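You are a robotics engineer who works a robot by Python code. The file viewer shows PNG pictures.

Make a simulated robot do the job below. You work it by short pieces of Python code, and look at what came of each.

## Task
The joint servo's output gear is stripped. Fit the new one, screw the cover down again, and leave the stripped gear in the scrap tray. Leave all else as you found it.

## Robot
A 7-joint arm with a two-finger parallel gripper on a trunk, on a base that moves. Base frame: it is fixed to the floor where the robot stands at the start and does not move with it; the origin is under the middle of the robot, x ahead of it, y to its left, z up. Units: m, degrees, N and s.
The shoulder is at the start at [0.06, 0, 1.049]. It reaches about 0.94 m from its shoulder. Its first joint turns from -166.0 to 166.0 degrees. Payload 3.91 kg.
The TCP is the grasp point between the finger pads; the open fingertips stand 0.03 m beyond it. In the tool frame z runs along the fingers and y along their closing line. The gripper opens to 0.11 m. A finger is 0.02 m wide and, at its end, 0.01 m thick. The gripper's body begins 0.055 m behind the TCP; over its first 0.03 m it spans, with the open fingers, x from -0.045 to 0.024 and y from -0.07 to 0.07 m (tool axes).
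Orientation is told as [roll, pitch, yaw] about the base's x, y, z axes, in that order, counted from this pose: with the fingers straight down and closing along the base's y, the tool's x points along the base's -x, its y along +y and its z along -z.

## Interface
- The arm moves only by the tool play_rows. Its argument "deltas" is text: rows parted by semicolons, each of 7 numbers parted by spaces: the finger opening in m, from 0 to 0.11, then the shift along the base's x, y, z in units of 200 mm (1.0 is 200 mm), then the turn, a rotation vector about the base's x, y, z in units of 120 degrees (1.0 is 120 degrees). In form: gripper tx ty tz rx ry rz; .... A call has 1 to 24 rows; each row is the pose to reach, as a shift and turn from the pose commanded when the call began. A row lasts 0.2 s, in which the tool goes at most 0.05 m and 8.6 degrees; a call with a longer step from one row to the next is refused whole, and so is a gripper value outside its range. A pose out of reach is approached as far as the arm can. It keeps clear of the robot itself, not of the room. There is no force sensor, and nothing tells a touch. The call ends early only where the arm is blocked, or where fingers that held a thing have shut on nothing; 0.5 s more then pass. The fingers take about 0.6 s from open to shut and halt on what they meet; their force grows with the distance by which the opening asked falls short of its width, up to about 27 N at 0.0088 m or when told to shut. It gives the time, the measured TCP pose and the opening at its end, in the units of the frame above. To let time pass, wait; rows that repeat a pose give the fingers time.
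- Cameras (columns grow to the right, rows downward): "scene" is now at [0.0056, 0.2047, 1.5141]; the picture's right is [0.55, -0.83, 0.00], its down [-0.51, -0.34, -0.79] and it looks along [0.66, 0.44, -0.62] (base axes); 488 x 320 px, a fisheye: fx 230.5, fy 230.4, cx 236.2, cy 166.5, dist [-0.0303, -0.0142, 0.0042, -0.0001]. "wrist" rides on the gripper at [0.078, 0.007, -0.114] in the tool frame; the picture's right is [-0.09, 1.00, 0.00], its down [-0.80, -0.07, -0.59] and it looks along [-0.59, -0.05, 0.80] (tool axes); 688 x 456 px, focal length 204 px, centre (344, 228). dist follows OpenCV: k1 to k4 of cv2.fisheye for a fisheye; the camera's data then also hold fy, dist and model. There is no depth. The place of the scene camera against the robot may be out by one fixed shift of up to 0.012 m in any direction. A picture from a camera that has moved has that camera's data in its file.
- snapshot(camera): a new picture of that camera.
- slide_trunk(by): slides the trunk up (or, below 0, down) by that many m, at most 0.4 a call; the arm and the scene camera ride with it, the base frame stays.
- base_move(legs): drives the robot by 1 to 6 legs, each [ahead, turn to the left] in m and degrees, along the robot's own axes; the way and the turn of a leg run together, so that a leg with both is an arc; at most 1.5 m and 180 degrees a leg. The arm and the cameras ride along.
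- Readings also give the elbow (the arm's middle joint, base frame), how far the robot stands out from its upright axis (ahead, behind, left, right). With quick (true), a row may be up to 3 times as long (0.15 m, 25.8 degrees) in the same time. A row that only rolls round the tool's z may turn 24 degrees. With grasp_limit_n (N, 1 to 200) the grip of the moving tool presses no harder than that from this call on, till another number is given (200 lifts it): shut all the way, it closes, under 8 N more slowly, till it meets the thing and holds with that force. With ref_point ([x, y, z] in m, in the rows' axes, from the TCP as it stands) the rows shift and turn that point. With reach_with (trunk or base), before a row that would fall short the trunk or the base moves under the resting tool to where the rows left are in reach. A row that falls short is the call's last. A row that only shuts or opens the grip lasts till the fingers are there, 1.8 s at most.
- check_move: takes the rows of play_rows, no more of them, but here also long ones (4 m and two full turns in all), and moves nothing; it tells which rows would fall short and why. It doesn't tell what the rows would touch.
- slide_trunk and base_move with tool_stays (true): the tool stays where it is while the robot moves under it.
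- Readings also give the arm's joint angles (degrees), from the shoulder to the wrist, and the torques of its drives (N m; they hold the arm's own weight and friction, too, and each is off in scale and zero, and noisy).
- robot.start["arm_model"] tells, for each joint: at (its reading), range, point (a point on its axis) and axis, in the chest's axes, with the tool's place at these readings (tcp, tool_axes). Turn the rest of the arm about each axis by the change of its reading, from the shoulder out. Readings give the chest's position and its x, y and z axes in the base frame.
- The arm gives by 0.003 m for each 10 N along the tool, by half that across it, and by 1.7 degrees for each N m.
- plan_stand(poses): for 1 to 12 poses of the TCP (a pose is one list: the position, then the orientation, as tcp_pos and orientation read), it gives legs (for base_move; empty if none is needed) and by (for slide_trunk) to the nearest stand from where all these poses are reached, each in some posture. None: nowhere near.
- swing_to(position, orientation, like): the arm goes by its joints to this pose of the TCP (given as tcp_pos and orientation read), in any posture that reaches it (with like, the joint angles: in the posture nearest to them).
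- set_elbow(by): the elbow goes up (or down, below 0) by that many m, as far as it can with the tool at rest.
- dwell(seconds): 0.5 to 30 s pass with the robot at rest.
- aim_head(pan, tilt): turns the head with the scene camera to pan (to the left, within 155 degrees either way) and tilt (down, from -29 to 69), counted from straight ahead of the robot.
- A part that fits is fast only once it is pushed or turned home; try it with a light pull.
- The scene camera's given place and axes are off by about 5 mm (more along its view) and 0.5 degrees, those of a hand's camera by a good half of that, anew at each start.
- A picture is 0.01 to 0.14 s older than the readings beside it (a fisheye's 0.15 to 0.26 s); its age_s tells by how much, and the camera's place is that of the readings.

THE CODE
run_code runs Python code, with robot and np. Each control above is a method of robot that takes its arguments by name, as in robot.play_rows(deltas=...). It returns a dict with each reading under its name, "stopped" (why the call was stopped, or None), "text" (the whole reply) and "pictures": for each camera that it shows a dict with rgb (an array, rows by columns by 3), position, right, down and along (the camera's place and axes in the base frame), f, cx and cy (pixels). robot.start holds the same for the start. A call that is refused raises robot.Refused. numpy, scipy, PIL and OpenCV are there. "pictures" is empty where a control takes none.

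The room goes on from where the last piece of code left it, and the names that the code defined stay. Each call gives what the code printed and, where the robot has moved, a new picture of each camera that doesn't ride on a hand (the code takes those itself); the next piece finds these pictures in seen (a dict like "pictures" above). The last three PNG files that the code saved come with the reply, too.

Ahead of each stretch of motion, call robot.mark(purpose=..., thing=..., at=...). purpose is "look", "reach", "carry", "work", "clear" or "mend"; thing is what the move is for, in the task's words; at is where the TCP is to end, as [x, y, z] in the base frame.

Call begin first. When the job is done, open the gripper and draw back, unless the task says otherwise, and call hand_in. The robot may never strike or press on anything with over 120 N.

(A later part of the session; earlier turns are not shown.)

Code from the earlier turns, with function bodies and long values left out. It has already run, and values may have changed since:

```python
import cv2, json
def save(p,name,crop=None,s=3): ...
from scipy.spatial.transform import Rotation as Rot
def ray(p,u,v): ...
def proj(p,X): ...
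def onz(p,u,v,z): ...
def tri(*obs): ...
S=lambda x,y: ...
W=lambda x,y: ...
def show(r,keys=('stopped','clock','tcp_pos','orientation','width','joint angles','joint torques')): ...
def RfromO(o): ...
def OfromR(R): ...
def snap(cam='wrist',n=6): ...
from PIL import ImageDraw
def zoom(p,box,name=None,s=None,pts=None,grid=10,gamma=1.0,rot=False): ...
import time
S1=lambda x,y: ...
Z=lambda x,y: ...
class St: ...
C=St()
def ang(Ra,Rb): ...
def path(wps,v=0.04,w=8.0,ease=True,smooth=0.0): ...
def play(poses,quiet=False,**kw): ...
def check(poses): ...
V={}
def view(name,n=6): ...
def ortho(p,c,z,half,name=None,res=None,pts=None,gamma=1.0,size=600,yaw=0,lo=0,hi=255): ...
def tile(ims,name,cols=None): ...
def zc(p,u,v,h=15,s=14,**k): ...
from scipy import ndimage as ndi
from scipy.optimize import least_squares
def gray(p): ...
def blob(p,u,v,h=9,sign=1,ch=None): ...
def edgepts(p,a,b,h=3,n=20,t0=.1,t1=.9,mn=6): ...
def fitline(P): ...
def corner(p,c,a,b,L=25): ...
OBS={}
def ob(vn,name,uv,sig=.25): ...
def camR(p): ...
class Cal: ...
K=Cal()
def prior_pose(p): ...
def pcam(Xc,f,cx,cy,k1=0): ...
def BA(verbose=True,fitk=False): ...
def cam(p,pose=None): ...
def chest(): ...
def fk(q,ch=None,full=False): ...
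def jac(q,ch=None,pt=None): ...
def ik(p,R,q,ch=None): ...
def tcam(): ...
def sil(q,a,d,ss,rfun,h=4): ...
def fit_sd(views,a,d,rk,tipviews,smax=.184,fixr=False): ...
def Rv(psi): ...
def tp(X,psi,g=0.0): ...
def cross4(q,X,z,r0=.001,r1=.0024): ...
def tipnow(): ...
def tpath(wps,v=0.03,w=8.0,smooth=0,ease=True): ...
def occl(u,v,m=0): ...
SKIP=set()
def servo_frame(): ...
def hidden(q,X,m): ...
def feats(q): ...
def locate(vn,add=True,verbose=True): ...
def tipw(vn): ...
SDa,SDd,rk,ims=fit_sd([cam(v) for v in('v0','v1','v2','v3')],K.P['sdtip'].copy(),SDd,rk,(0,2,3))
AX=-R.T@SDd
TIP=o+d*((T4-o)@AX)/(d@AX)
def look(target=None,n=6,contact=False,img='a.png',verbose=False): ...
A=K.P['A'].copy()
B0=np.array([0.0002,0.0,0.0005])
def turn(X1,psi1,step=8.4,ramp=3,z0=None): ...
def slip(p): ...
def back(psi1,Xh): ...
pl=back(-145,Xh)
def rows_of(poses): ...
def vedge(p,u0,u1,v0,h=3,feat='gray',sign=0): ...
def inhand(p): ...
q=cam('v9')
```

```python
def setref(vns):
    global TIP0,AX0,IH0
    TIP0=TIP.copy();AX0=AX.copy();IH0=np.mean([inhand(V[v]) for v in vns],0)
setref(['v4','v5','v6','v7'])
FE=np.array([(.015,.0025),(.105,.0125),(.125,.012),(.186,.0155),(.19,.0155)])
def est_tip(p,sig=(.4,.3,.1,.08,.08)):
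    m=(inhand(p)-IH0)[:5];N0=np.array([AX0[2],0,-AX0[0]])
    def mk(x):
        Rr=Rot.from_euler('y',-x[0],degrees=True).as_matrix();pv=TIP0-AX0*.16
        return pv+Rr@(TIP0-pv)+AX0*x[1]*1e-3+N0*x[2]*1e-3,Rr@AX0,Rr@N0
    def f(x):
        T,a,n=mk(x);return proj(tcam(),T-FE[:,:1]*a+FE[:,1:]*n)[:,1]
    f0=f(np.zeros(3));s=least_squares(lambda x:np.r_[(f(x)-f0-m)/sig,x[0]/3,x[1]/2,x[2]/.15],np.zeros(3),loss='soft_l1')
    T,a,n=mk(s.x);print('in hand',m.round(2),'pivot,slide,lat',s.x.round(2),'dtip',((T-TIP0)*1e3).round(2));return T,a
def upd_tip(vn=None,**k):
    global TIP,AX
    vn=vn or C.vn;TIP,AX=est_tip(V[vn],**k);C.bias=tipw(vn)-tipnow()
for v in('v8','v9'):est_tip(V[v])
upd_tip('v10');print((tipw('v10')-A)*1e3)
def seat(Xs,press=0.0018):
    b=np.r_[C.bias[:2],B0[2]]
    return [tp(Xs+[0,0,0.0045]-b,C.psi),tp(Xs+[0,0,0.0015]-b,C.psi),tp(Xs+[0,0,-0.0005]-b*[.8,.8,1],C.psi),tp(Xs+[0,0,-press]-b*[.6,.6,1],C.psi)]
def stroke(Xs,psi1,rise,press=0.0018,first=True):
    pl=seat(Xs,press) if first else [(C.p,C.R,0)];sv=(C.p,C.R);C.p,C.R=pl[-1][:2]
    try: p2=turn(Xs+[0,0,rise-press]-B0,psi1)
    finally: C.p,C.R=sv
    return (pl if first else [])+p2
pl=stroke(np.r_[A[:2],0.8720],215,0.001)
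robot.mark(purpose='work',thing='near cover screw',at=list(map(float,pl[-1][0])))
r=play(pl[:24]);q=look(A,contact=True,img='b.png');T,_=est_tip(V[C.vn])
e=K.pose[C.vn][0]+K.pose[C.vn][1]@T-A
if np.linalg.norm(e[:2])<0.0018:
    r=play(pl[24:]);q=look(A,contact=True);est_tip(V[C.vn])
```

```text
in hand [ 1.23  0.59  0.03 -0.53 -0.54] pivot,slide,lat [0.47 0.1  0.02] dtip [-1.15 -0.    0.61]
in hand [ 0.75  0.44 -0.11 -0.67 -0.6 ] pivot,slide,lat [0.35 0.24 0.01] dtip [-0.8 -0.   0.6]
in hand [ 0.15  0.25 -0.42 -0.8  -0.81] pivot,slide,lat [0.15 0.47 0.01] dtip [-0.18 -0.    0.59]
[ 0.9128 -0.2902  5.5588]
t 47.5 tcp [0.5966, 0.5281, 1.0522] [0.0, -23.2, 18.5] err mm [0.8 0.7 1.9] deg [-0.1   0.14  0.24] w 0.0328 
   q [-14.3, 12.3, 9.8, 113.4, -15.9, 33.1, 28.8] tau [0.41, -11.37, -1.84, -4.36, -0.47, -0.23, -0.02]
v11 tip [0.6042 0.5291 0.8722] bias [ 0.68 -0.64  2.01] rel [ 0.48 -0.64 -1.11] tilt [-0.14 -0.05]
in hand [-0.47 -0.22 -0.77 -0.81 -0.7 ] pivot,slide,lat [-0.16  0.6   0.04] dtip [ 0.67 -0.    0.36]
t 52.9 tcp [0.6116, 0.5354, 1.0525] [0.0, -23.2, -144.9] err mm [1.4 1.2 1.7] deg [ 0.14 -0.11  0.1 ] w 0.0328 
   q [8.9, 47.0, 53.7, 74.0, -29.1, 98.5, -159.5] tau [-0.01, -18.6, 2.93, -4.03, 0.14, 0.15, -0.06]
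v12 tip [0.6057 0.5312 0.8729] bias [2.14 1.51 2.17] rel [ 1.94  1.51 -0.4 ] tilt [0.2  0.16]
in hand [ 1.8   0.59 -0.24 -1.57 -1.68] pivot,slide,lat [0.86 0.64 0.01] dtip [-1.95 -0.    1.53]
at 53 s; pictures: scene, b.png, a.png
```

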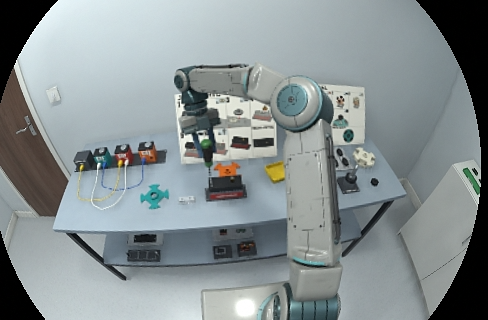

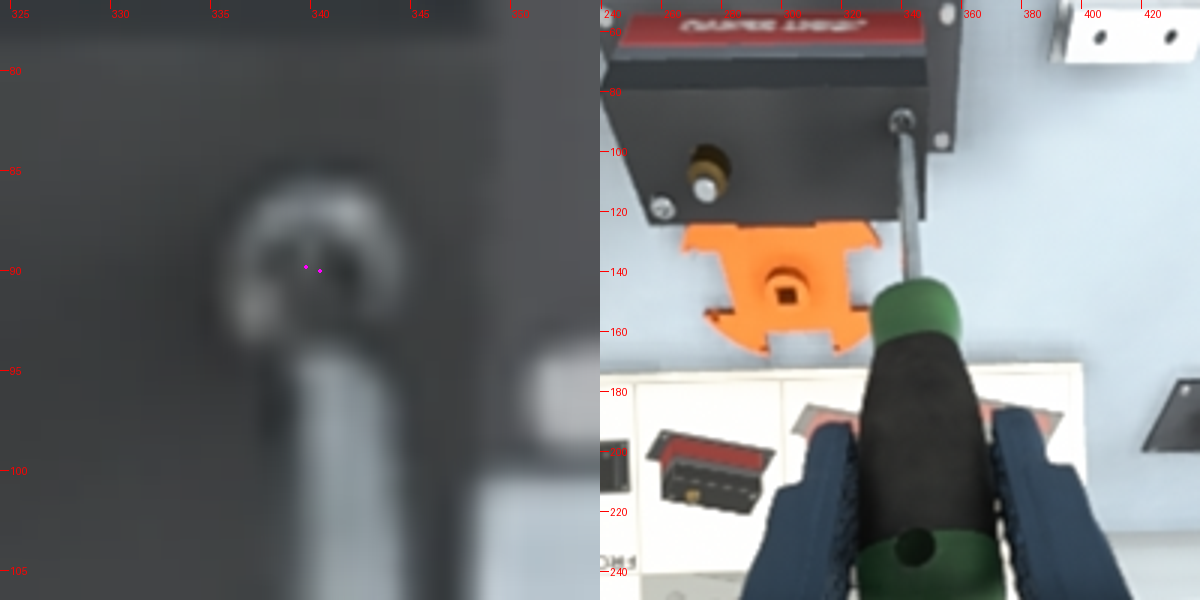

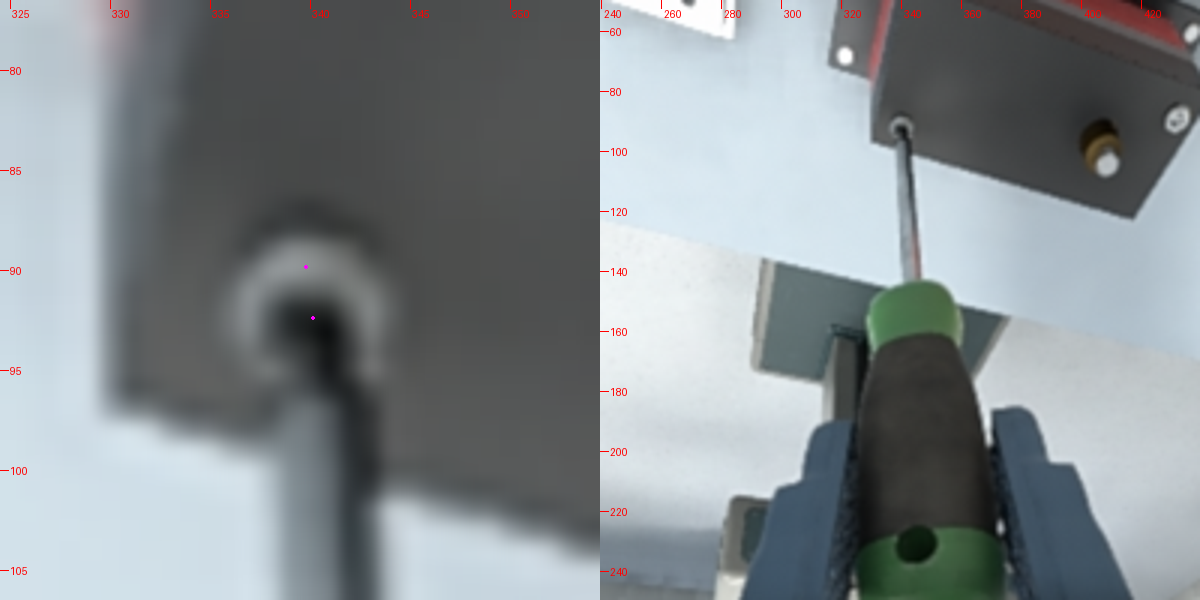

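```python
def ffb(psi): return np.array([np.interp(psi,[-145,0,110,150,215],[.4,.3,-.3,0,1.3]),np.interp(psi,[-145,-85,0,110,215],[-.2,-.8,-.5,0,1.1]),0])*1e-3
def stroke(Xs,psi1,rise,press=0.0018,lift=0.0075,ff=ffb):
    pl=seat(Xs,press);sv=(C.p,C.R);C.p,C.R=pl[-1][:2];psi0=C.psi
    try: p2=turn(Xs+[0,0,rise-press]-B0,psi1)
    finally: C.p,C.R=sv
    p2=[(p-ff(a)*min(1,(i+1)/3),R,g) for i,((p,R,g),a) in enumerate(zip(p2,np.linspace(psi0,psi1,len(p2))))]
    e=p2[-1]
    return pl+p2+([(e[0]+[0,0,(lift+press)*k],e[1],0) for k in(.4,1)] if lift else [])
def head(vn,X0,dz=0.002):
    q=cam(vn);b=blob(q,*proj(q,X0+[0,0,dz])[0],7,1,2)
    if b is None: print('no head blob');return None
    e=proj(q,[X0,X0+[0,0,.001]]);d=e[1]-e[0];h=(b-e[0])@d/(d@d);print('head',b.round(2),'rise mm',round(h,2),'side px',round(float(np.cross(np.r_[d,0],np.r_[b-e[0],0])[2]/np.linalg.norm(d)),2));return h
IMS=[]
def pic(target):
    q=cam(C.vn);im=zc(q,340,90,13,14,pts=np.vstack([proj(tcam(),TIP),proj(q,target)]));ImageDraw.Draw(im).text((300,340),C.vn,fill='yellow');IMS.append(im)
def flush(cols=4):
    tile(IMS,'a.png',min(cols,len(IMS)));IMS.clear()
def windback(X0,zs,psi,lifted=True):
    Xh=np.r_[X0[:2],zs+0.008]
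    pl=turn(Xh,psi) if lifted else back(psi,Xh)
    robot.mark(purpose='work',thing=THING,at=list(map(float,pl[-1][0])))
    play(pl,quiet=True);look(X0,img=None);upd_tip();pic(X0);print('  hover rel',((tipw(C.vn)-X0)*1e3).round(2),C.last['joint angles'])
def dostroke(X0,zs,psi,rise,**k):
    pl=stroke(np.r_[X0[:2],zs],psi,rise,**k);m=len(pl)//2 if len(pl)<=48 else len(pl)//3
    robot.mark(purpose='work',thing=THING,at=list(map(float,pl[-1][0])))
    if len(pl)>24:
        play(pl[:m],quiet=True);look(X0,contact=True,img=None);pic(X0);T,_=est_tip(V[C.vn]);e=K.pose[C.vn][0]+K.pose[C.vn][1]@T-X0;print('  seated rel',(e*1e3).round(2),C.last['joint torques']);C.seat=e[2]
        if np.linalg.norm(e[:2])>0.002: flush();raise RuntimeError('tip off the screw')
    else: m=0
    play(pl[m:],quiet=True);look(X0,img=None,contact=not k.get('lift',1));upd_tip();pic(X0)
    return head(C.vn,X0,zs+rise+.0022-X0[2])
THING='near cover screw'
t_=time.time()
windback(A,0.8727,-145,lifted=False);head(C.vn,A)
dostroke(A,0.8726,215,0.0007);flush();print(time.time()-t_)
```

```text
v13 tip [0.6042 0.5284 0.8811] bias [ 0.5  -1.27  0.44] rel [ 0.5  -1.27  7.87] tilt [-0.13  0.06]
in hand [ 1.17  0.23 -0.74 -1.68 -2.01] pivot,slide,lat [0.6  0.97 0.02] dtip [-1.14 -0.    1.54]
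  hover rel [-0.52 -1.99  7.38] [-29.2, 37.2, -14.7, 73.5, 5.8, 93.8, 171.9]
head [338.57  87.  ] rise mm 2.04 side px -0.09
v14 tip [0.6031 0.5296 0.8733] bias [-0.04 -0.76  2.79] rel [-0.58 -0.07  0.  ] tilt [ 0.17 -0.02]
in hand [ 0.88 -0.39 -0.8  -1.7  -1.86] pivot,slide,lat [0.43 0.99 0.03] dtip [-0.69 -0.    1.37]
  seated rel [-0.89  0.29 -0.01] [1.26, -14.62, -1.56, -4.45, -0.15, -0.08, -0.04]
v15 tip [0.6034 0.5279 0.8808] bias [ 1.16 -0.67  0.51] rel [-0.34 -1.77  7.54] tilt [0.15 0.22]
in hand [ 1.49  0.22 -0.84 -1.92 -2.41] pivot,slide,lat [0.76 1.15 0.02] dtip [-1.47 -0.    1.88]
head [338.62  87.41] rise mm 2.4 side px -0.04
40.217166900634766
at 74 s; pictures: scene, a.png
```

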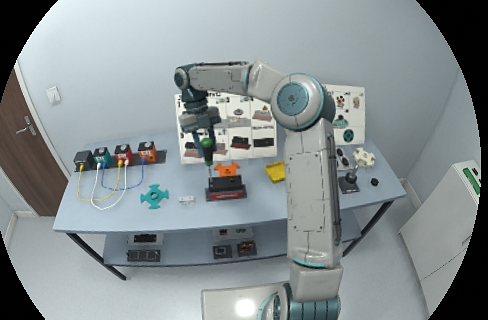

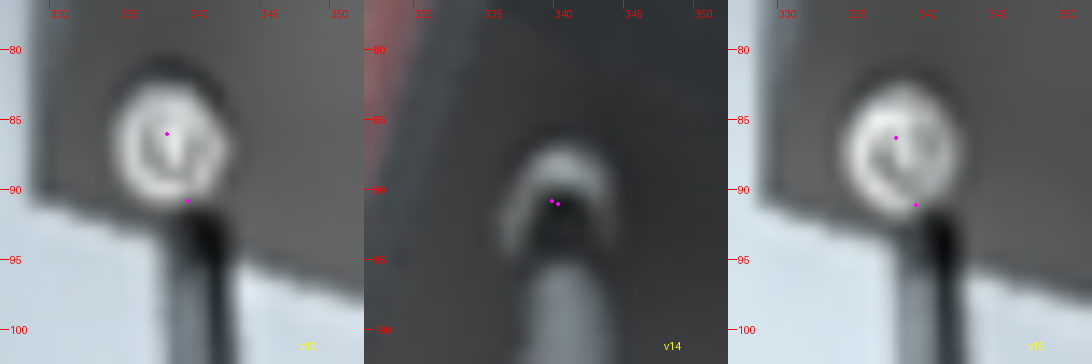

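```python
for v in('v5','v10','v13','v15'):print(v,slip(V[v]))
tile([zoom(V[v],(310,135,390,265),s=7,gamma=.6) for v in('v5','v15')],'a.png')
```

```text
v5 (array([343.78, 153.77]), array([344.19, 232.56]))
v10 (array([343.49, 153.65]), array([344.34, 231.76]))
v13 (array([343.49, 153.43]), array([344.58, 230.56]))
v15 (array([343.58, 153.36]), array([344.79, 230.16]))
at 74 s; pictures: a.png
```

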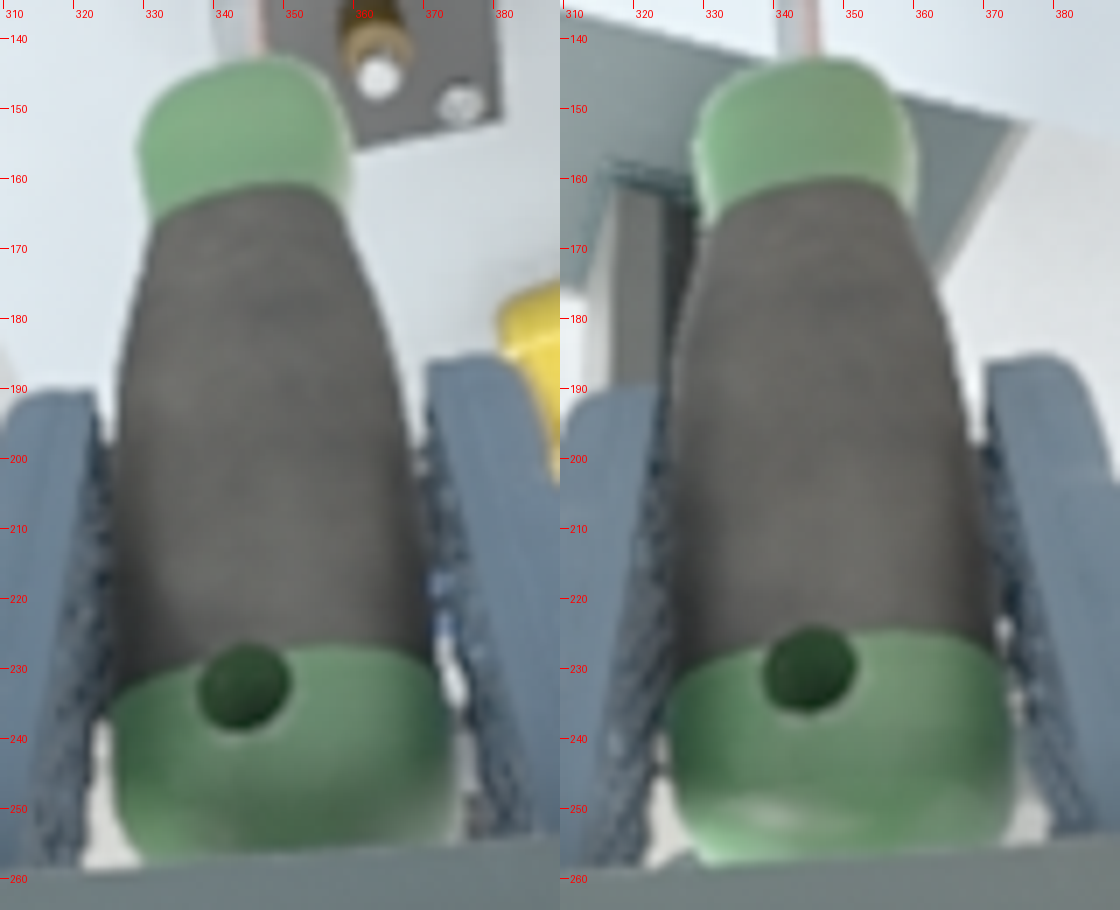

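```python
C.hole=np.array([344.8,230.2]);C.ih=inhand(V['v15'])
def holefit(p,c):
    f=p['f32']
    for it in range(2):
        P=[]
        for t in np.radians(np.arange(-20,185,8)):
            rr=np.arange(3,10.5,.1);pr=cv2.remap(f[...,1],(c[0]+rr*np.cos(t)).astype(np.float32)[None],(c[1]+rr*np.sin(t)).astype(np.float32)[None],cv2.INTER_CUBIC)[0]
            i=ndi.gaussian_filter1d(pr,5,order=1).argmax();P.append((c[0]+rr[i]*np.cos(t),c[1]+rr[i]*np.sin(t)))
        P=np.array(P);c=least_squares(lambda c:np.linalg.norm(P-c,axis=1)-6.6,c).x
    return c
def inhand(p):
    h=C.ih;C.hole=holefit(p,C.hole)
    o=np.array([vedge(p,340,341,h[0],2.5,sign=1),vedge(p,347,350,h[1]),vedge(p,344,350,h[2],feat='green',sign=-1),vedge(p,354,361,h[3],feat='green',sign=1),C.hole[1],vedge(p,380,400,253,4)])
    C.ih=np.where(np.isfinite(o),o,h);return C.ih
windback(A,0.8737,-142)
dostroke(A,0.8735,220,0.0008);flush()
```

```text
v16 tip [0.6055 0.5302 0.8809] bias [ 1.76  0.45 -0.81] rel [1.76 0.45 7.62] tilt [0.18 0.16]
in hand [ 0.81 -0.36 -1.2  -2.53 -2.8 ] pivot,slide,lat [0.6  1.53 0.02] dtip [-0.91 -0.    2.05]
  hover rel [2.12 0.74 7.24] [-30.0, 36.8, -15.1, 74.0, 5.1, 92.7, 169.2]
v17 tip [0.6032 0.5291 0.8731] bias [ 0.05 -1.31  1.67] rel [-0.48 -0.65 -0.17] tilt [-0.05 -0.18]
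in hand [ 0.65 -2.15 -1.27 -2.57 -2.74] pivot,slide,lat [0.44 1.59 0.02] dtip [-0.48 -0.    1.94]
  seated rel [-0.82 -0.38 -0.23] [1.29, -14.17, -1.55, -5.68, -0.48, -0.21, 0.02]
v18 tip [0.6026 0.5288 0.8816] bias [0.35 0.22 0.32] rel [-1.15 -0.88  8.35] tilt [-0.21 -0.02]
in hand [ 1.18 -0.38 -1.35 -2.9  -3.24] pivot,slide,lat [0.75 1.73 0.02] dtip [-1.23 -0.    2.4 ]
no head blob
at 95 s; pictures: scene, a.png
```

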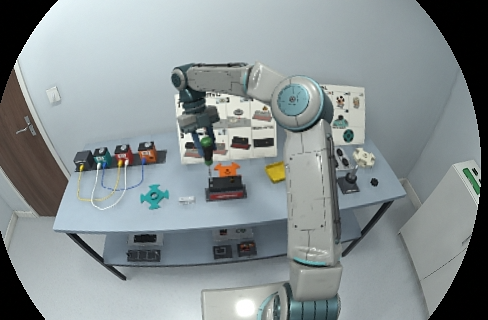

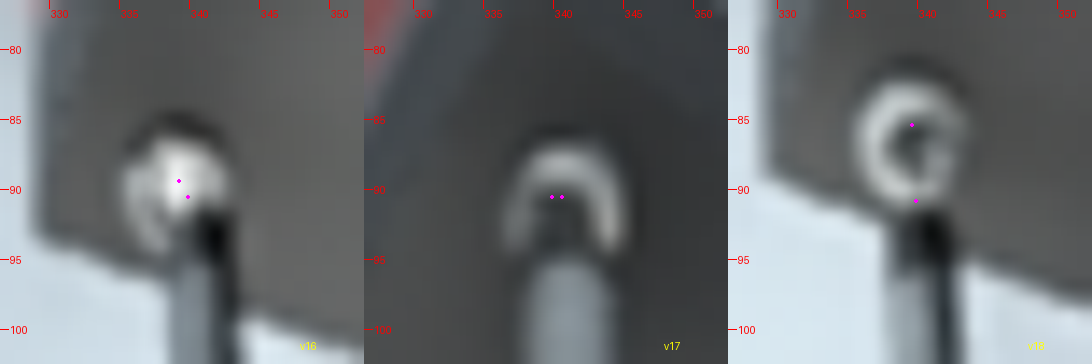

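```python
def ringscore(q,X,r_=0.0041,span=125):
    w=q['position']-X;a0=np.arctan2(w[1],w[0]);th=a0+np.radians(np.linspace(-span,span,40));e=np.stack([np.cos(th),np.sin(th),0*th],1);g=q.setdefault('_g',np.sqrt(gray(q)))
    f=lambda rr:(lambda uv:cv2.remap(g,uv[None,:,0],uv[None,:,1],cv2.INTER_CUBIC)[0])(proj(q,X+e*rr).astype(np.float32))
    d=f(r_-.0006)-f(r_+.0006);return np.mean(np.sign(d)*np.abs(d)**.7)
def head(vn,X0,dz=None,hmax=14):
    q=cam(vn);w=q['position']-X0;s=np.array([-w[1],w[0],0]);s/=np.linalg.norm(s)
    best=max((ringscore(q,X0+[0,0,h*1e-3]+s*k*1e-3),h,k) for h in np.arange(-2,hmax,.1) for k in np.arange(-.8,.81,.2))
    print(vn,'head rise %.1f side %.1f score %.2f'%(best[1],best[2],best[0]));return best[1]
for v in('v5','v6','v7','v8','v9','v10','v11','v12','v13','v14','v15','v16','v17','v18'):head(v,A)
windback(A,0.8741,-140)
dostroke(A,0.8738,220,0.0007);flush()
```

```text
v5 head rise -0.2 side 0.2 score 2.03
v6 head rise -1.3 side 0.2 score 1.88
v7 head rise -1.7 side -0.0 score 1.51
v8 head rise 0.0 side 0.2 score 1.50
v9 head rise -0.1 side 0.2 score 2.14
v10 head rise 1.5 side -0.2 score 1.97
v11 head rise -1.0 side 0.2 score 1.31
v12 head rise -0.2 side 0.2 score 1.52
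v13 head rise 1.3 side -0.2 score 2.31
v14 head rise -0.4 side -0.4 score 1.54
v15 head rise 1.3 side -0.4 score 2.17
v16 head rise 1.8 side 0.4 score 2.05
v17 head rise 0.6 side -0.4 score 1.72
v18 head rise 2.0 side 0.2 score 1.96
v19 tip [0.605  0.5301 0.8813] bias [ 1.27  0.35 -0.79] rel [1.27 0.35 8.04] tilt [-0.05  0.22]
in hand [ 0.63 -0.64 -1.84 -3.34 -3.67] pivot,slide,lat [0.59 2.12 0.03] dtip [-0.63 -0.    2.58]
  hover rel [1.64 0.66 7.65] [-28.7, 36.3, -12.4, 74.1, 3.2, 92.6, 168.8]
v20 tip [0.6036 0.5298 0.8739] bias [ 0.46 -0.58  2.18] rel [-0.08  0.09  0.6 ] tilt [-0.   -0.35]
in hand [ 0.7  -1.42 -1.86 -3.4  -3.65] pivot,slide,lat [0.47 2.19 0.04] dtip [-0.31 -0.    2.51]
  seated rel [-0.31  0.32  0.54] [0.87, -13.84, -1.18, -4.91, -0.21, -0.17, 0.03]
v21 tip [0.6027 0.5291 0.8808] bias [ 0.45  0.46 -0.65] rel [-1.05 -0.64  7.57] tilt [-0.09  0.14]
in hand [ 1.42 -0.63 -1.86 -3.81 -4.11] pivot,slide,lat [0.9  2.25 0.03] dtip [-1.37 -0.    3.04]
v21 head rise 3.4 side -0.0 score 2.10
at 116 s; pictures: scene, a.png
```

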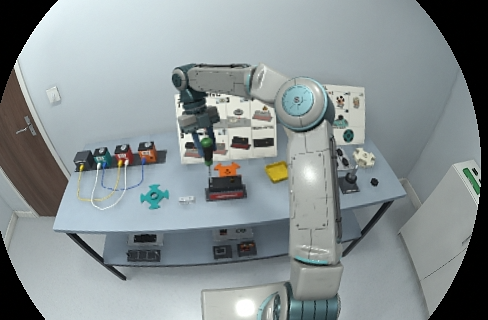

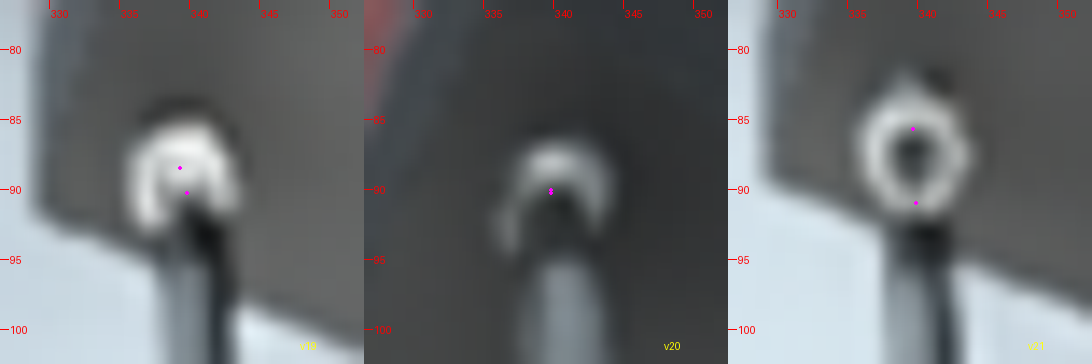

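```python
TURNS=4.83
def cycle(X0,lo=-140,hi=220):
    global TURNS
    zs=X0[2]-0.0024+TURNS*0.0007
    windback(X0,zs+0.0006,lo);h=dostroke(X0,zs,hi,0.0007*(hi-lo)/360);TURNS+=(hi-lo)/360
    print('== turns %.2f expected %.1f head %.1f'%(TURNS,TURNS*.7,h));return h
cycle(A);flush()
```

```text
v22 tip [0.6045 0.5298 0.882 ] bias [ 0.82  0.04 -0.84] rel [0.82 0.04 8.74] tilt [-0.    0.09]
in hand [ 0.72 -1.07 -2.23 -4.06 -4.46] pivot,slide,lat [0.7  2.6  0.03] dtip [-0.72 -0.    3.14]
  hover rel [1.25 0.4  8.39] [-27.0, 36.0, -9.8, 74.1, 1.8, 92.6, 169.9]
v23 tip [0.604  0.5297 0.8744] bias [ 0.84 -0.73  2.29] rel [ 0.3  -0.06  1.16] tilt [ 0.31 -0.03]
in hand [ 0.49 -2.39 -2.3  -4.16 -4.51] pivot,slide,lat [0.5  2.75 0.03] dtip [-0.17 -0.    3.07]
  seated rel [-0.09  0.31  1.01] [0.78, -14.67, -0.85, -5.27, -0.27, 0.13, 0.07]
v24 tip [0.6028 0.5294 0.882 ] bias [0.62 0.75 0.01] rel [-0.88 -0.35  8.69] tilt [-0.14  0.11]
in hand [ 0.78 -1.38 -2.59 -4.59 -4.89] pivot,slide,lat [0.72 2.9  0.04] dtip [-0.65 -0.    3.43]
v24 head rise 3.9 side 0.4 score 2.34
== turns 5.83 expected 4.1 head 3.9
at 137 s; pictures: scene, a.png
```

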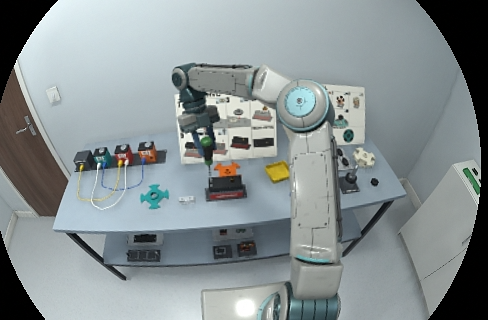

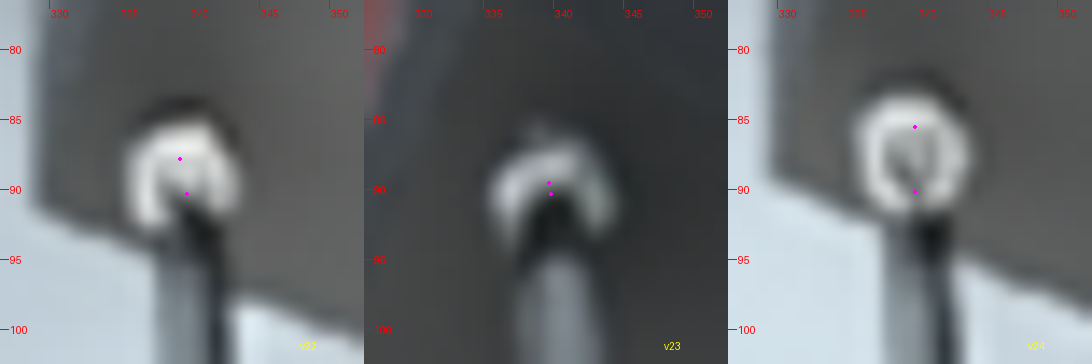

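```python
print(C.last['joint angles'])
cycle(A,-140,222);flush();print(C.last['joint angles'])
```

```text
[11.7, 49.6, 62.4, 74.1, -35.2, 102.3, -159.8]
v25 tip [0.6046 0.5308 0.8842] bias [0.89 1.06 0.64] rel [ 0.89  1.06 10.92] tilt [0.02 0.16]
in hand [ 0.2  -1.68 -2.96 -4.77 -5.11] pivot,slide,lat [0.54 3.16 0.04] dtip [-0.09 -0.    3.48]
  hover rel [ 1.27  1.38 10.67] [-25.9, 35.9, -7.7, 73.6, 0.9, 93.2, 170.8]
v26 tip [0.6038 0.5295 0.8735] bias [ 0.57 -0.85  0.68] rel [ 0.04 -0.21  0.26] tilt [ 0.18 -0.27]
in hand [-0.16 -2.57 -2.99 -4.81 -5.12] pivot,slide,lat [0.25 3.33 0.04] dtip [ 0.73 -0.    3.32]
  seated rel [-0.62  0.28  0.08] [0.9, -14.85, -0.72, -5.06, -0.29, 0.0, -0.01]
v27 tip [0.6018 0.5297 0.8813] bias [-0.41  1.05 -1.36] rel [-1.91 -0.05  8.03] tilt [-0.21  0.1 ]
in hand [ 0.77 -1.78 -3.11 -5.32 -5.69] pivot,slide,lat [0.78 3.42 0.04] dtip [-0.59 -0.    3.97]
v27 head rise 2.9 side -0.2 score 1.62
== turns 6.84 expected 4.8 head 2.9
[12.0, 50.7, 64.5, 74.0, -37.2, 103.4, -160.3]
at 158 s; pictures: scene, a.png
```

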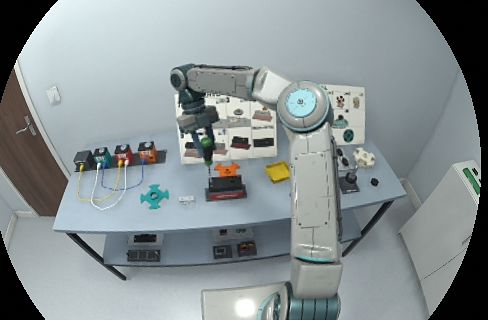

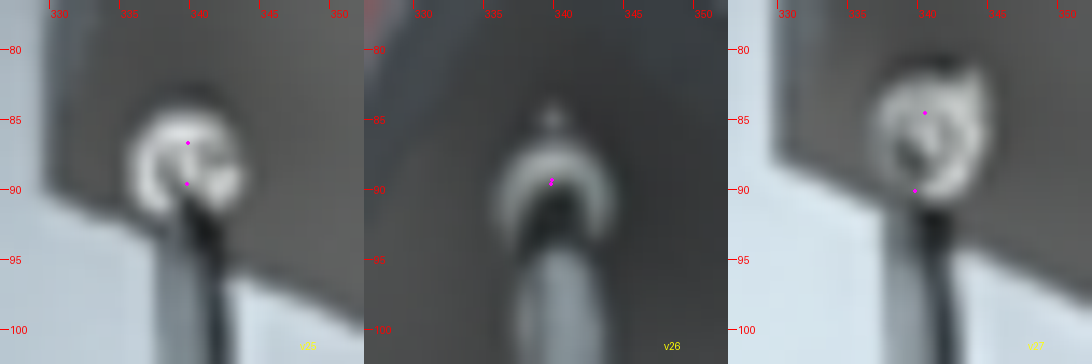

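```python
ims=[]
for v in('v15','v18','v21','v24','v27','v13','v16','v19','v22','v25','v14','v17','v20','v23','v26'):
    q=cam(v);w=A-q['position'];im=ortho(q,A,A[2],.011,size=280,pts=[A],yaw=np.degrees(np.arctan2(w[1],w[0])),gamma=.8);ImageDraw.Draw(im).text((5,5),v,fill='yellow');ims.append(im);head(v,A)
tile(ims,'a.png',5)
p=snap('scene',12);u,v=proj(p,A)[0];zc(p,u,v,20,20,name='b.png')
```

```text
v15 head rise 1.3 side -0.4 score 2.17
v18 head rise 2.0 side 0.2 score 1.96
v21 head rise 3.4 side -0.0 score 2.10
v24 head rise 3.9 side 0.4 score 2.34
v27 head rise 2.9 side -0.2 score 1.62
v13 head rise 1.3 side -0.2 score 2.31
v16 head rise 1.8 side 0.4 score 2.05
v19 head rise 1.8 side -0.0 score 2.42
v22 head rise 3.3 side -0.0 score 2.47
v25 head rise 4.0 side 0.4 score 2.13
v14 head rise -0.4 side -0.4 score 1.54
v17 head rise 0.6 side -0.4 score 1.72
v20 head rise 0.8 side -0.6 score 1.66
v23 head rise 2.7 side -0.2 score 1.78
v26 head rise 2.9 side -0.0 score 1.65
at 158 s; pictures: a.png, b.png
```

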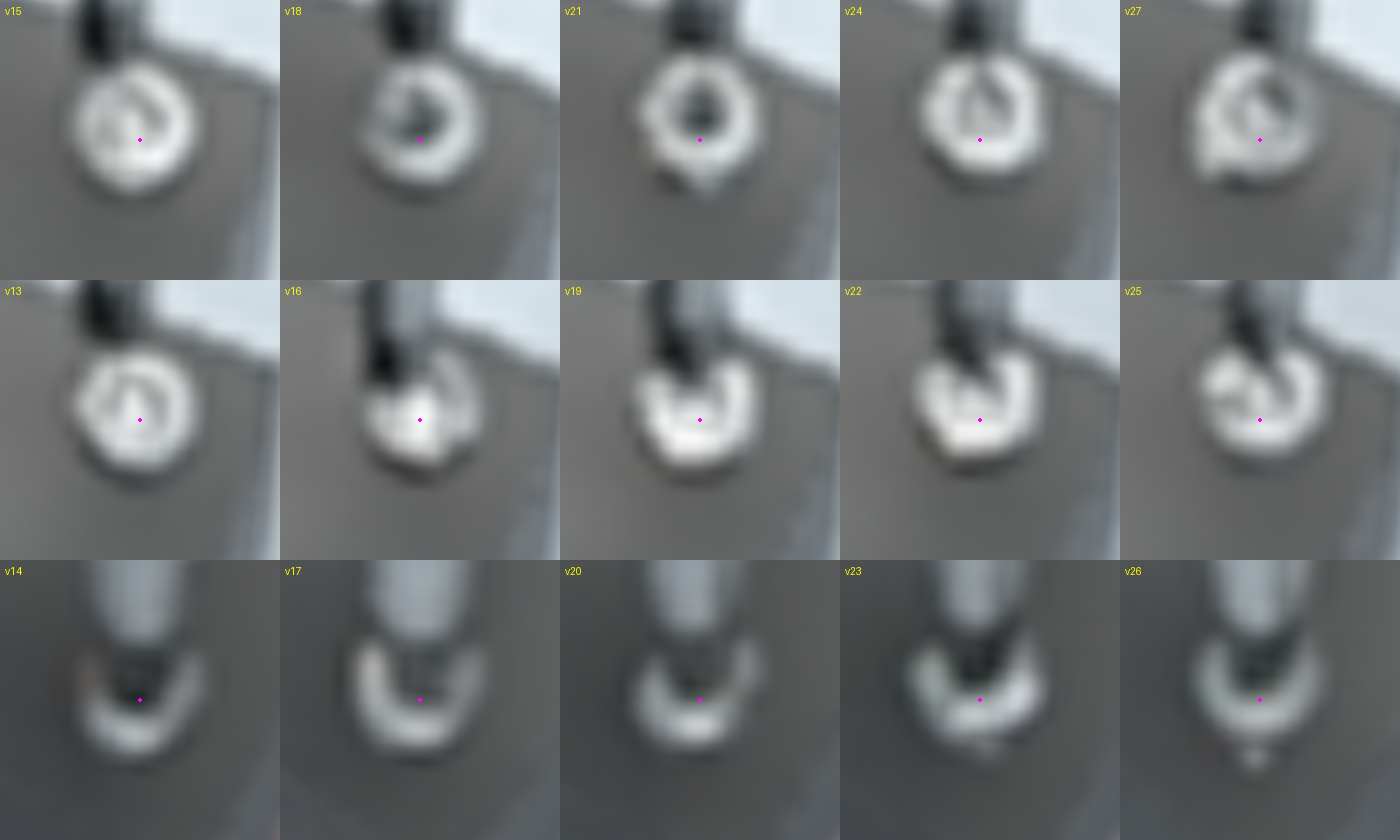

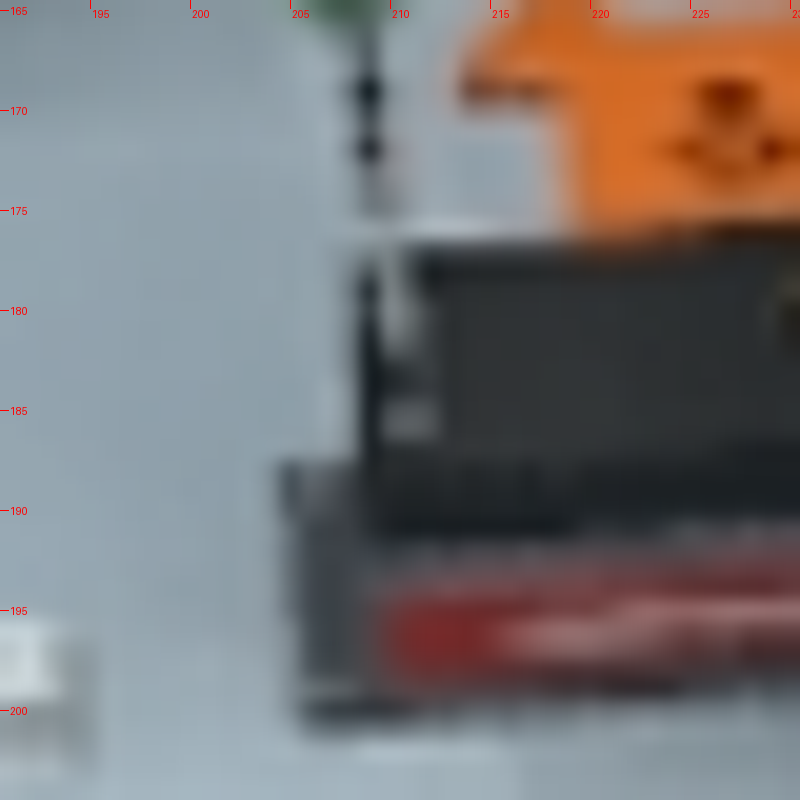

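```python
def hop(X1,psi1,ztop=0.905):
    X0=tipnow();psi0=C.psi;n=max(12,int(np.ceil(abs(psi1-psi0)/8.2))+1);st=np.ones(n);st[0]=st[-1]=.5;f=np.cumsum(st)/st.sum();ss=lambda x:(lambda t:t*t*(3-2*t))(np.clip(x,0,1));out=[]
    for s in f:
        X=X0+(X1-X0)*ss((s-.1)/.7);X[2]=X0[2]+(ztop-X0[2])*ss(s/.25)+(X1[2]-ztop)*ss((s-.72)/.28);out.append(tp(X,psi0+(psi1-psi0)*s))
    C.psi=psi1;return out
BA(False);A=K.P['A'].copy();B=K.P['B'].copy();print(A,B)
for n in('cFL','cFR','cBR','cBL','shaft','h1','h2'):print(n,K.P[n])
```

```text
HE [-1.69 -3.15  4.36 -0.16 -0.07  0.04 -0.02 -0.1  -0.03  0.  ] 
 sd [0.3  0.32 0.63 0.06 0.07 0.07 0.1  0.2  0.24 0.  ] rms 0.165 cost 85.0
big [(('v8', 'B'), array([-0.3,  0.8])), (('v8', 'shaft'), array([-0.2,  0.7])), (('v19', 'B'), array([ 0.6, -0.9])), (('v19', 'h1'), array([-0.1,  0.8]))]
[0.6033 0.5297 0.8734] [0.6573 0.4397 0.8735]
cFL [0.5917 0.5369 0.8699]
cFR [0.6189 0.4205 0.8698]
cBR [0.6692 0.4325 0.8699]
cBL [0.6416 0.5486 0.8698]
shaft [0.6362 0.4595 0.8887]
h1 [0.5798 0.6115 0.8158]
h2 [0.5728 0.6407 0.8158]
at 158 s; pictures: none, as the robot has not moved
```

```python
SDa,SDd,rk,ims=fit_sd([cam(v) for v in('v0','v1','v2','v3')],K.P['sdtip'].copy(),SDd,rk,(0,2,3))
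t,R=K.pose['v4'];T4=R.T@(SDa-t);AX0=-R.T@SDd;o,d=ray(tcam(),339.9,89.7);print(TIP0);TIP0=o+d*((T4-o)@AX0)/(d@AX0);print(TIP0,AX0)
upd_tip()
THING='far cover screw'
pl=hop(B+[0,0,0.006],-132,0.902);check(pl)
robot.mark(purpose='carry',thing='screwdriver to the far cover screw',at=list(map(float,pl[-1][0])))
play(pl[:23],quiet=True);look(B,img=None,verbose=True);head(C.vn,A);q=cam(C.vn);IMS.append(zc(q,*proj(q,A)[0],13,14,pts=proj(q,A)))
play(pl[23:]);look(B,img=None,verbose=True);upd_tip();pic(B);head(C.vn,A);head(C.vn,B);q=cam(C.vn);IMS.append(zc(q,*proj(q,A)[0],13,14,pts=proj(q,A)))
print((tipw(C.vn)-B)*1e3);flush()
```

```text
[0.5357 0.5054 0.8067] [ 0.2451 -0.9675  0.0615] -75.78344147728251 3.5237179008593427 [0.0026 0.0123 0.0146 0.0157 0.0158 0.016  0.0159] 0.14467768469395537 bottom [0.8023 0.8007 0.8003 0.8008 0.8012 0.8022]
[ 0.0642 -0.0003  0.1679]
[ 0.0644 -0.0009  0.1678] [ 0.3997 -0.0026  0.9167]
in hand [ 0.77 -1.78 -3.11 -5.32 -5.69] pivot,slide,lat [0.78 3.44 0.04] dtip [-0.6  -0.01  3.99]
every row is in reach
v28 dpose [-0.24  0.43 -0.49 -0.05  0.25  0.21] {'B': (0.2, 0.2), 'shaft': (0.3, 0.1), 'bFL': (-0.0, 0.4), 'bBR': (0.0, 0.2), 'h1': (-0.1, 0.2), 'h2': (-0.1, 0.1), 'sq': (-0.1, 0.1)} edges [14, 14, 11, 14]
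v28 tip [0.6363 0.4736 0.9014] bias [-0.36  0.97 -0.6 ] rel [-21.02  33.88  27.94] tilt [-0.04  0.03]
v28 head rise 3.9 side -0.0 score 2.35
t 167.7 tcp [0.6636, 0.4458, 1.0623] [0.1, -22.9, -132.2] err mm [ 0.8  0.6 -0.2] deg [-0.06  0.13 -0.16] w 0.0322 
   q [-12.4, 36.1, -0.4, 73.8, -8.8, 91.1, 157.8] tau [0.59, -21.19, -1.57, -6.15, -0.31, 0.46, -0.06]
v29 dpose [-0.03 -0.14 -0.54  0.01 -0.03  0.03] {'shaft': (0.2, -0.1), 'bBR': (0.1, 0.3)} edges [14, 5, 14, 14]
v29 tip [0.6576 0.4398 0.8786] bias [ 0.3   0.05 -0.85] rel [0.3  0.05 5.15] tilt [-0.11 -0.  ]
in hand [-0.19 -2.26 -3.52 -5.55 -5.9 ] pivot,slide,lat [0.48 3.76 0.04] dtip [ 0.3  -0.01  3.97]
v29 head rise 2.9 side -0.2 score 2.82
v29 head rise -1.7 side -0.2 score 1.99
[0.8667 0.6677 4.8246]
at 168 s; pictures: scene, a.png
```

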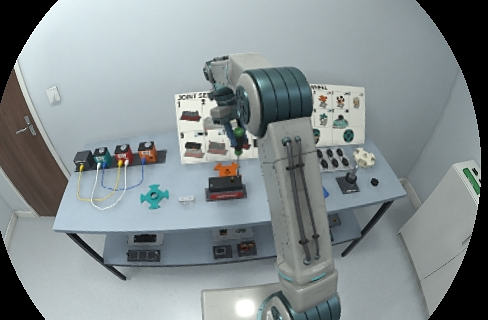

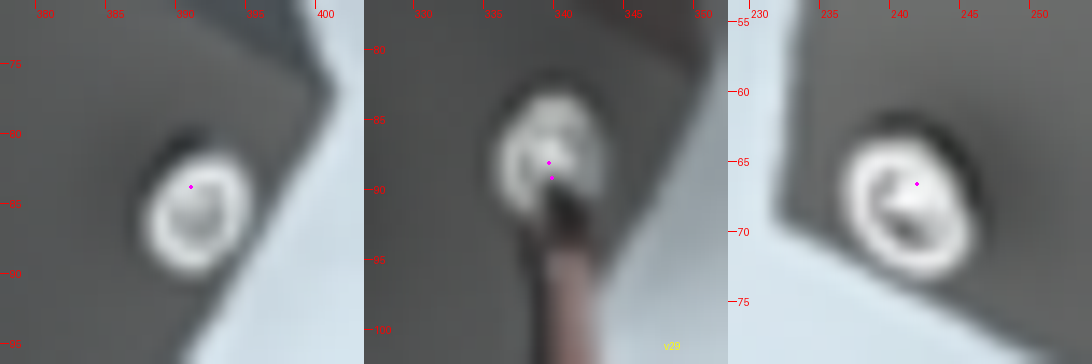

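```python
SKIP.add('B')
def obsA(name='A1',X=None):
    X=A+[0,0,.004] if X is None else X
    for v in V:
        if int(v[1:])>=28 and (v,name) not in OBS:
            q=cam(v);u=proj(q,X)[0]
            if occl(*u,4) or u[1]<14: continue
            b=blob(q,*u,8,1,2)
            if b is not None and np.abs(b-u).max()<2: ob(v,name,b,.3)
    o=[(cam(v),*OBS[(v,n)][0]) for v,n in OBS if n==name];Xa,e=tri(*o);print(name,((Xa-A)*1e3).round(2),len(o),max(e))
TURNS=0
h=dostroke(B,B[2]-0.0024,220,0.0007,press=0.002);TURNS=352/360;print(C.last['joint angles']);flush();obsA()
```

```text
v30 tip [0.6579 0.4396 0.869 ] bias [ 1.1  -0.77  0.24] rel [ 0.57 -0.13 -4.47] tilt [-0.   -0.09]
in hand [-0.11 -2.51 -3.66 -5.62 -5.83] pivot,slide,lat [0.37 3.81 0.05] dtip [ 0.63 -0.01  3.88]
  seated rel [ 0.29  0.07 -4.52] [0.78, -15.91, -0.43, -6.02, -0.37, -0.12, -0.03]
v31 tip [0.6557 0.4376 0.879 ] bias [-0.08 -0.99  0.27] rel [-1.58 -2.09  5.57] tilt [-0.22 -0.18]
in hand [-1.36 -2.64 -3.93 -5.56 -6.09] pivot,slide,lat [0.13 4.09 0.04] dtip [ 1.34 -0.01  3.88]
v31 head rise 0.4 side 0.2 score 2.10
[23.7, 55.8, 72.1, 72.5, -46.4, 108.5, -165.0]
A1 [0.07 0.11 4.43] 3 0.0002
at 179 s; pictures: scene, a.png
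```

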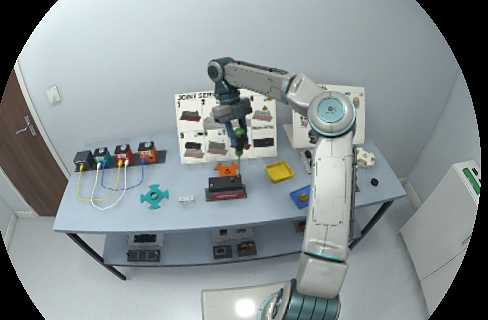

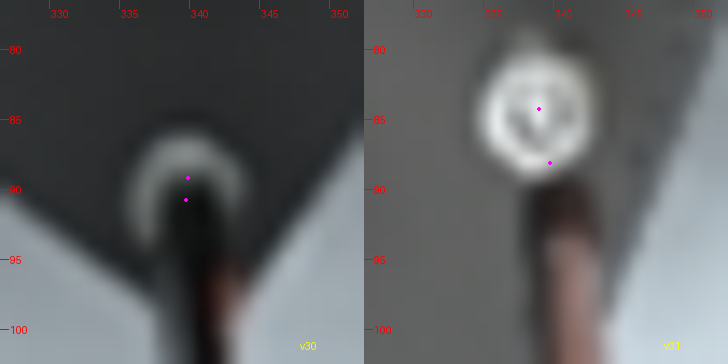

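```python
def inhand_model(x):
    N0=np.array([AX0[2],0,-AX0[0]]);Rr=Rot.from_euler('y',-x[0],degrees=True).as_matrix();pv=TIP0-AX0*.16
    return pv+Rr@(TIP0-pv)+AX0*x[1]*1e-3+N0*x[2]*1e-3,Rr@AX0,Rr@N0
def fm(x):
    T,a,n=inhand_model(x);return proj(tcam(),T-FE[:,:1]*a+FE[:,1:]*n)[:,1]
print(fm([0,0,0]),IH0);print(np.array([fm(e)-fm([0,0,0]) for e in np.eye(3)]))
sv=(C.ih.copy(),C.hole.copy());C.ih=IH0.copy();C.hole=np.array([344.2,232.6])
for v in V:
    if int(v[1:])>3:
        m=(inhand(V[v])-IH0)[:5];V[v]['ih']=m;V[v]['hole']=C.hole.copy()
        s=least_squares(lambda x:(fm(x)-fm([0,0,0])-m)/[.4,.6,.08,.08,.08],np.zeros(3),loss='soft_l1');print(v,m.round(2),s.x.round(2),C.hole.round(2),V[v]['read']['width'])
tile([zoom(V[v],(310,135,390,265),s=7,gamma=.6) for v in('v5','v31')],'a.png')
locate('v30');locate('v26')
```

```text
[ 94.5155 140.9029 158.4277 223.9963 229.7536] [ 94.5769 142.375  160.8479 226.9114 232.5725 253.3148]
[[ 2.4533  0.8467  0.4434 -0.7734 -0.833 ]
 [-0.4979 -0.7969 -0.9012 -1.4102 -1.457 ]
 [-0.9871 -1.0652 -1.0336 -0.8546 -0.8276]]
v4 [ 0.62 -0.04  0.15  0.02 -0.01] [ 0.27 -0.28  0.22] [344.18 232.56] 0.0329
v5 [-0.02 -0.17 -0.01 -0.06 -0.01] [ 0.    0.03 -0.01] [344.22 232.56] 0.0327
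v6 [-0.19 -0.07 -0.03 -0.03 -0.01] [-0.1   0.15 -0.15] [344.23 232.56] 0.0327
v7 [-0.41  0.29 -0.11  0.07  0.07] [-0.15  0.03  0.01] [344.24 232.65] 0.0327
v8 [ 1.17  0.6   0.03 -0.53 -0.54] [ 0.61 -0.2   0.4 ] [344.33 232.04] 0.0327
v9 [ 0.75  0.44 -0.11 -0.67 -0.6 ] [0.45 0.03 0.27] [344.39 231.98] 0.0328
v10 [ 0.15  0.25 -0.42 -0.8  -0.82] [0.22 0.32 0.22] [344.4  231.75] 0.0328
v11 [-0.47 -0.22 -0.76 -0.81 -0.72] [ 0.17 -0.07  0.87] [344.42 231.85] 0.0328
v12 [ 1.58  0.59 -0.24 -1.63 -1.69] [ 0.76  0.83 -0.16] [344.78 230.88] 0.0328
v13 [ 1.18  0.24 -0.74 -1.79 -2.03] [0.78 0.6  0.52] [344.73 230.55] 0.0327
v14 [ 0.88 -0.39 -0.8  -1.82 -1.88] [0.71 0.52 0.62] [344.66 230.7 ] 0.0327
v15 [ 1.49  0.22 -0.84 -2.22 -2.49] [0.94 0.85 0.46] [344.96 230.09] 0.0328
v16 [ 0.81 -0.36 -1.19 -2.54 -2.8 ] [0.69 1.3  0.3 ] [344.98 229.78] 0.0328
v17 [ 0.65 -2.15 -1.27 -2.57 -2.74] [0.66 1.22 0.46] [344.94 229.83] 0.0328
v18 [ 1.18 -0.38 -1.35 -2.9  -3.24] [0.94 1.3  0.57] [345.33 229.33] 0.0326
v19 [ 0.64 -0.64 -1.84 -3.33 -3.66] [0.88 1.42 0.92] [345.33 228.91] 0.0326
v20 [ 0.7  -1.42 -1.86 -3.4  -3.65] [0.94 1.29 1.08] [345.38 228.93] 0.0326
v21 [ 1.42 -0.63 -1.85 -3.8  -4.11] [1.29 1.34 1.17] [345.57 228.46] 0.0326
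v22 [ 0.72 -1.07 -2.23 -4.06 -4.46] [1.04 1.8  1.03] [345.6  228.12] 0.0322
v23 [ 0.49 -2.39 -2.3  -4.17 -4.51] [0.9  2.04 0.85] [345.6  228.06] 0.0322
v24 [ 0.78 -1.38 -2.59 -4.59 -4.88] [1.27 1.62 1.63] [345.71 227.69] 0.0322
v25 [ 0.2  -1.68 -2.96 -4.77 -5.12] [1.13 1.74 1.81] [345.66 227.46] 0.0322
v26 [-0.16 -2.57 -2.99 -4.81 -5.13] [0.89 2.13 1.42] [345.64 227.45] 0.0322
v27 [ 0.78 -1.78 -3.12 -5.32 -5.69] [1.48 1.74 2.13] [345.71 226.88] 0.0322
v28 [-0.1  -1.9  -3.25 -5.45 -5.68] [1.01 2.47 1.42] [345.79 226.9 ] 0.0322
v29 [-0.19 -2.26 -3.52 -5.54 -5.89] [1.12 2.2  1.96] [345.77 226.68] 0.0322
v30 [-0.11 -2.51 -3.67 -5.62 -5.84] [1.33 1.62 2.69] [345.77 226.74] 0.0322
v31 [-1.37 -2.65 -3.93 -5.56 -6.09] [0.62 2.83 1.6 ] [346.57 226.48] 0.0325
v30 dpose [-0.01 -0.34  0.16 -0.06 -0.08 -0.01] {'shaft': (0.1, 0.1), 'sq': (-0.1, -0.1)} edges [5, 12, 11]
v26 dpose [-0.2  -0.41  0.27 -0.1   0.   -0.08] {'shaft': (0.2, 0.1), 'bFL': (-0.1, 0.2), 'bBL': (0.0, -0.2)} edges [14, 7]
at 179 s; pictures: a.png
```

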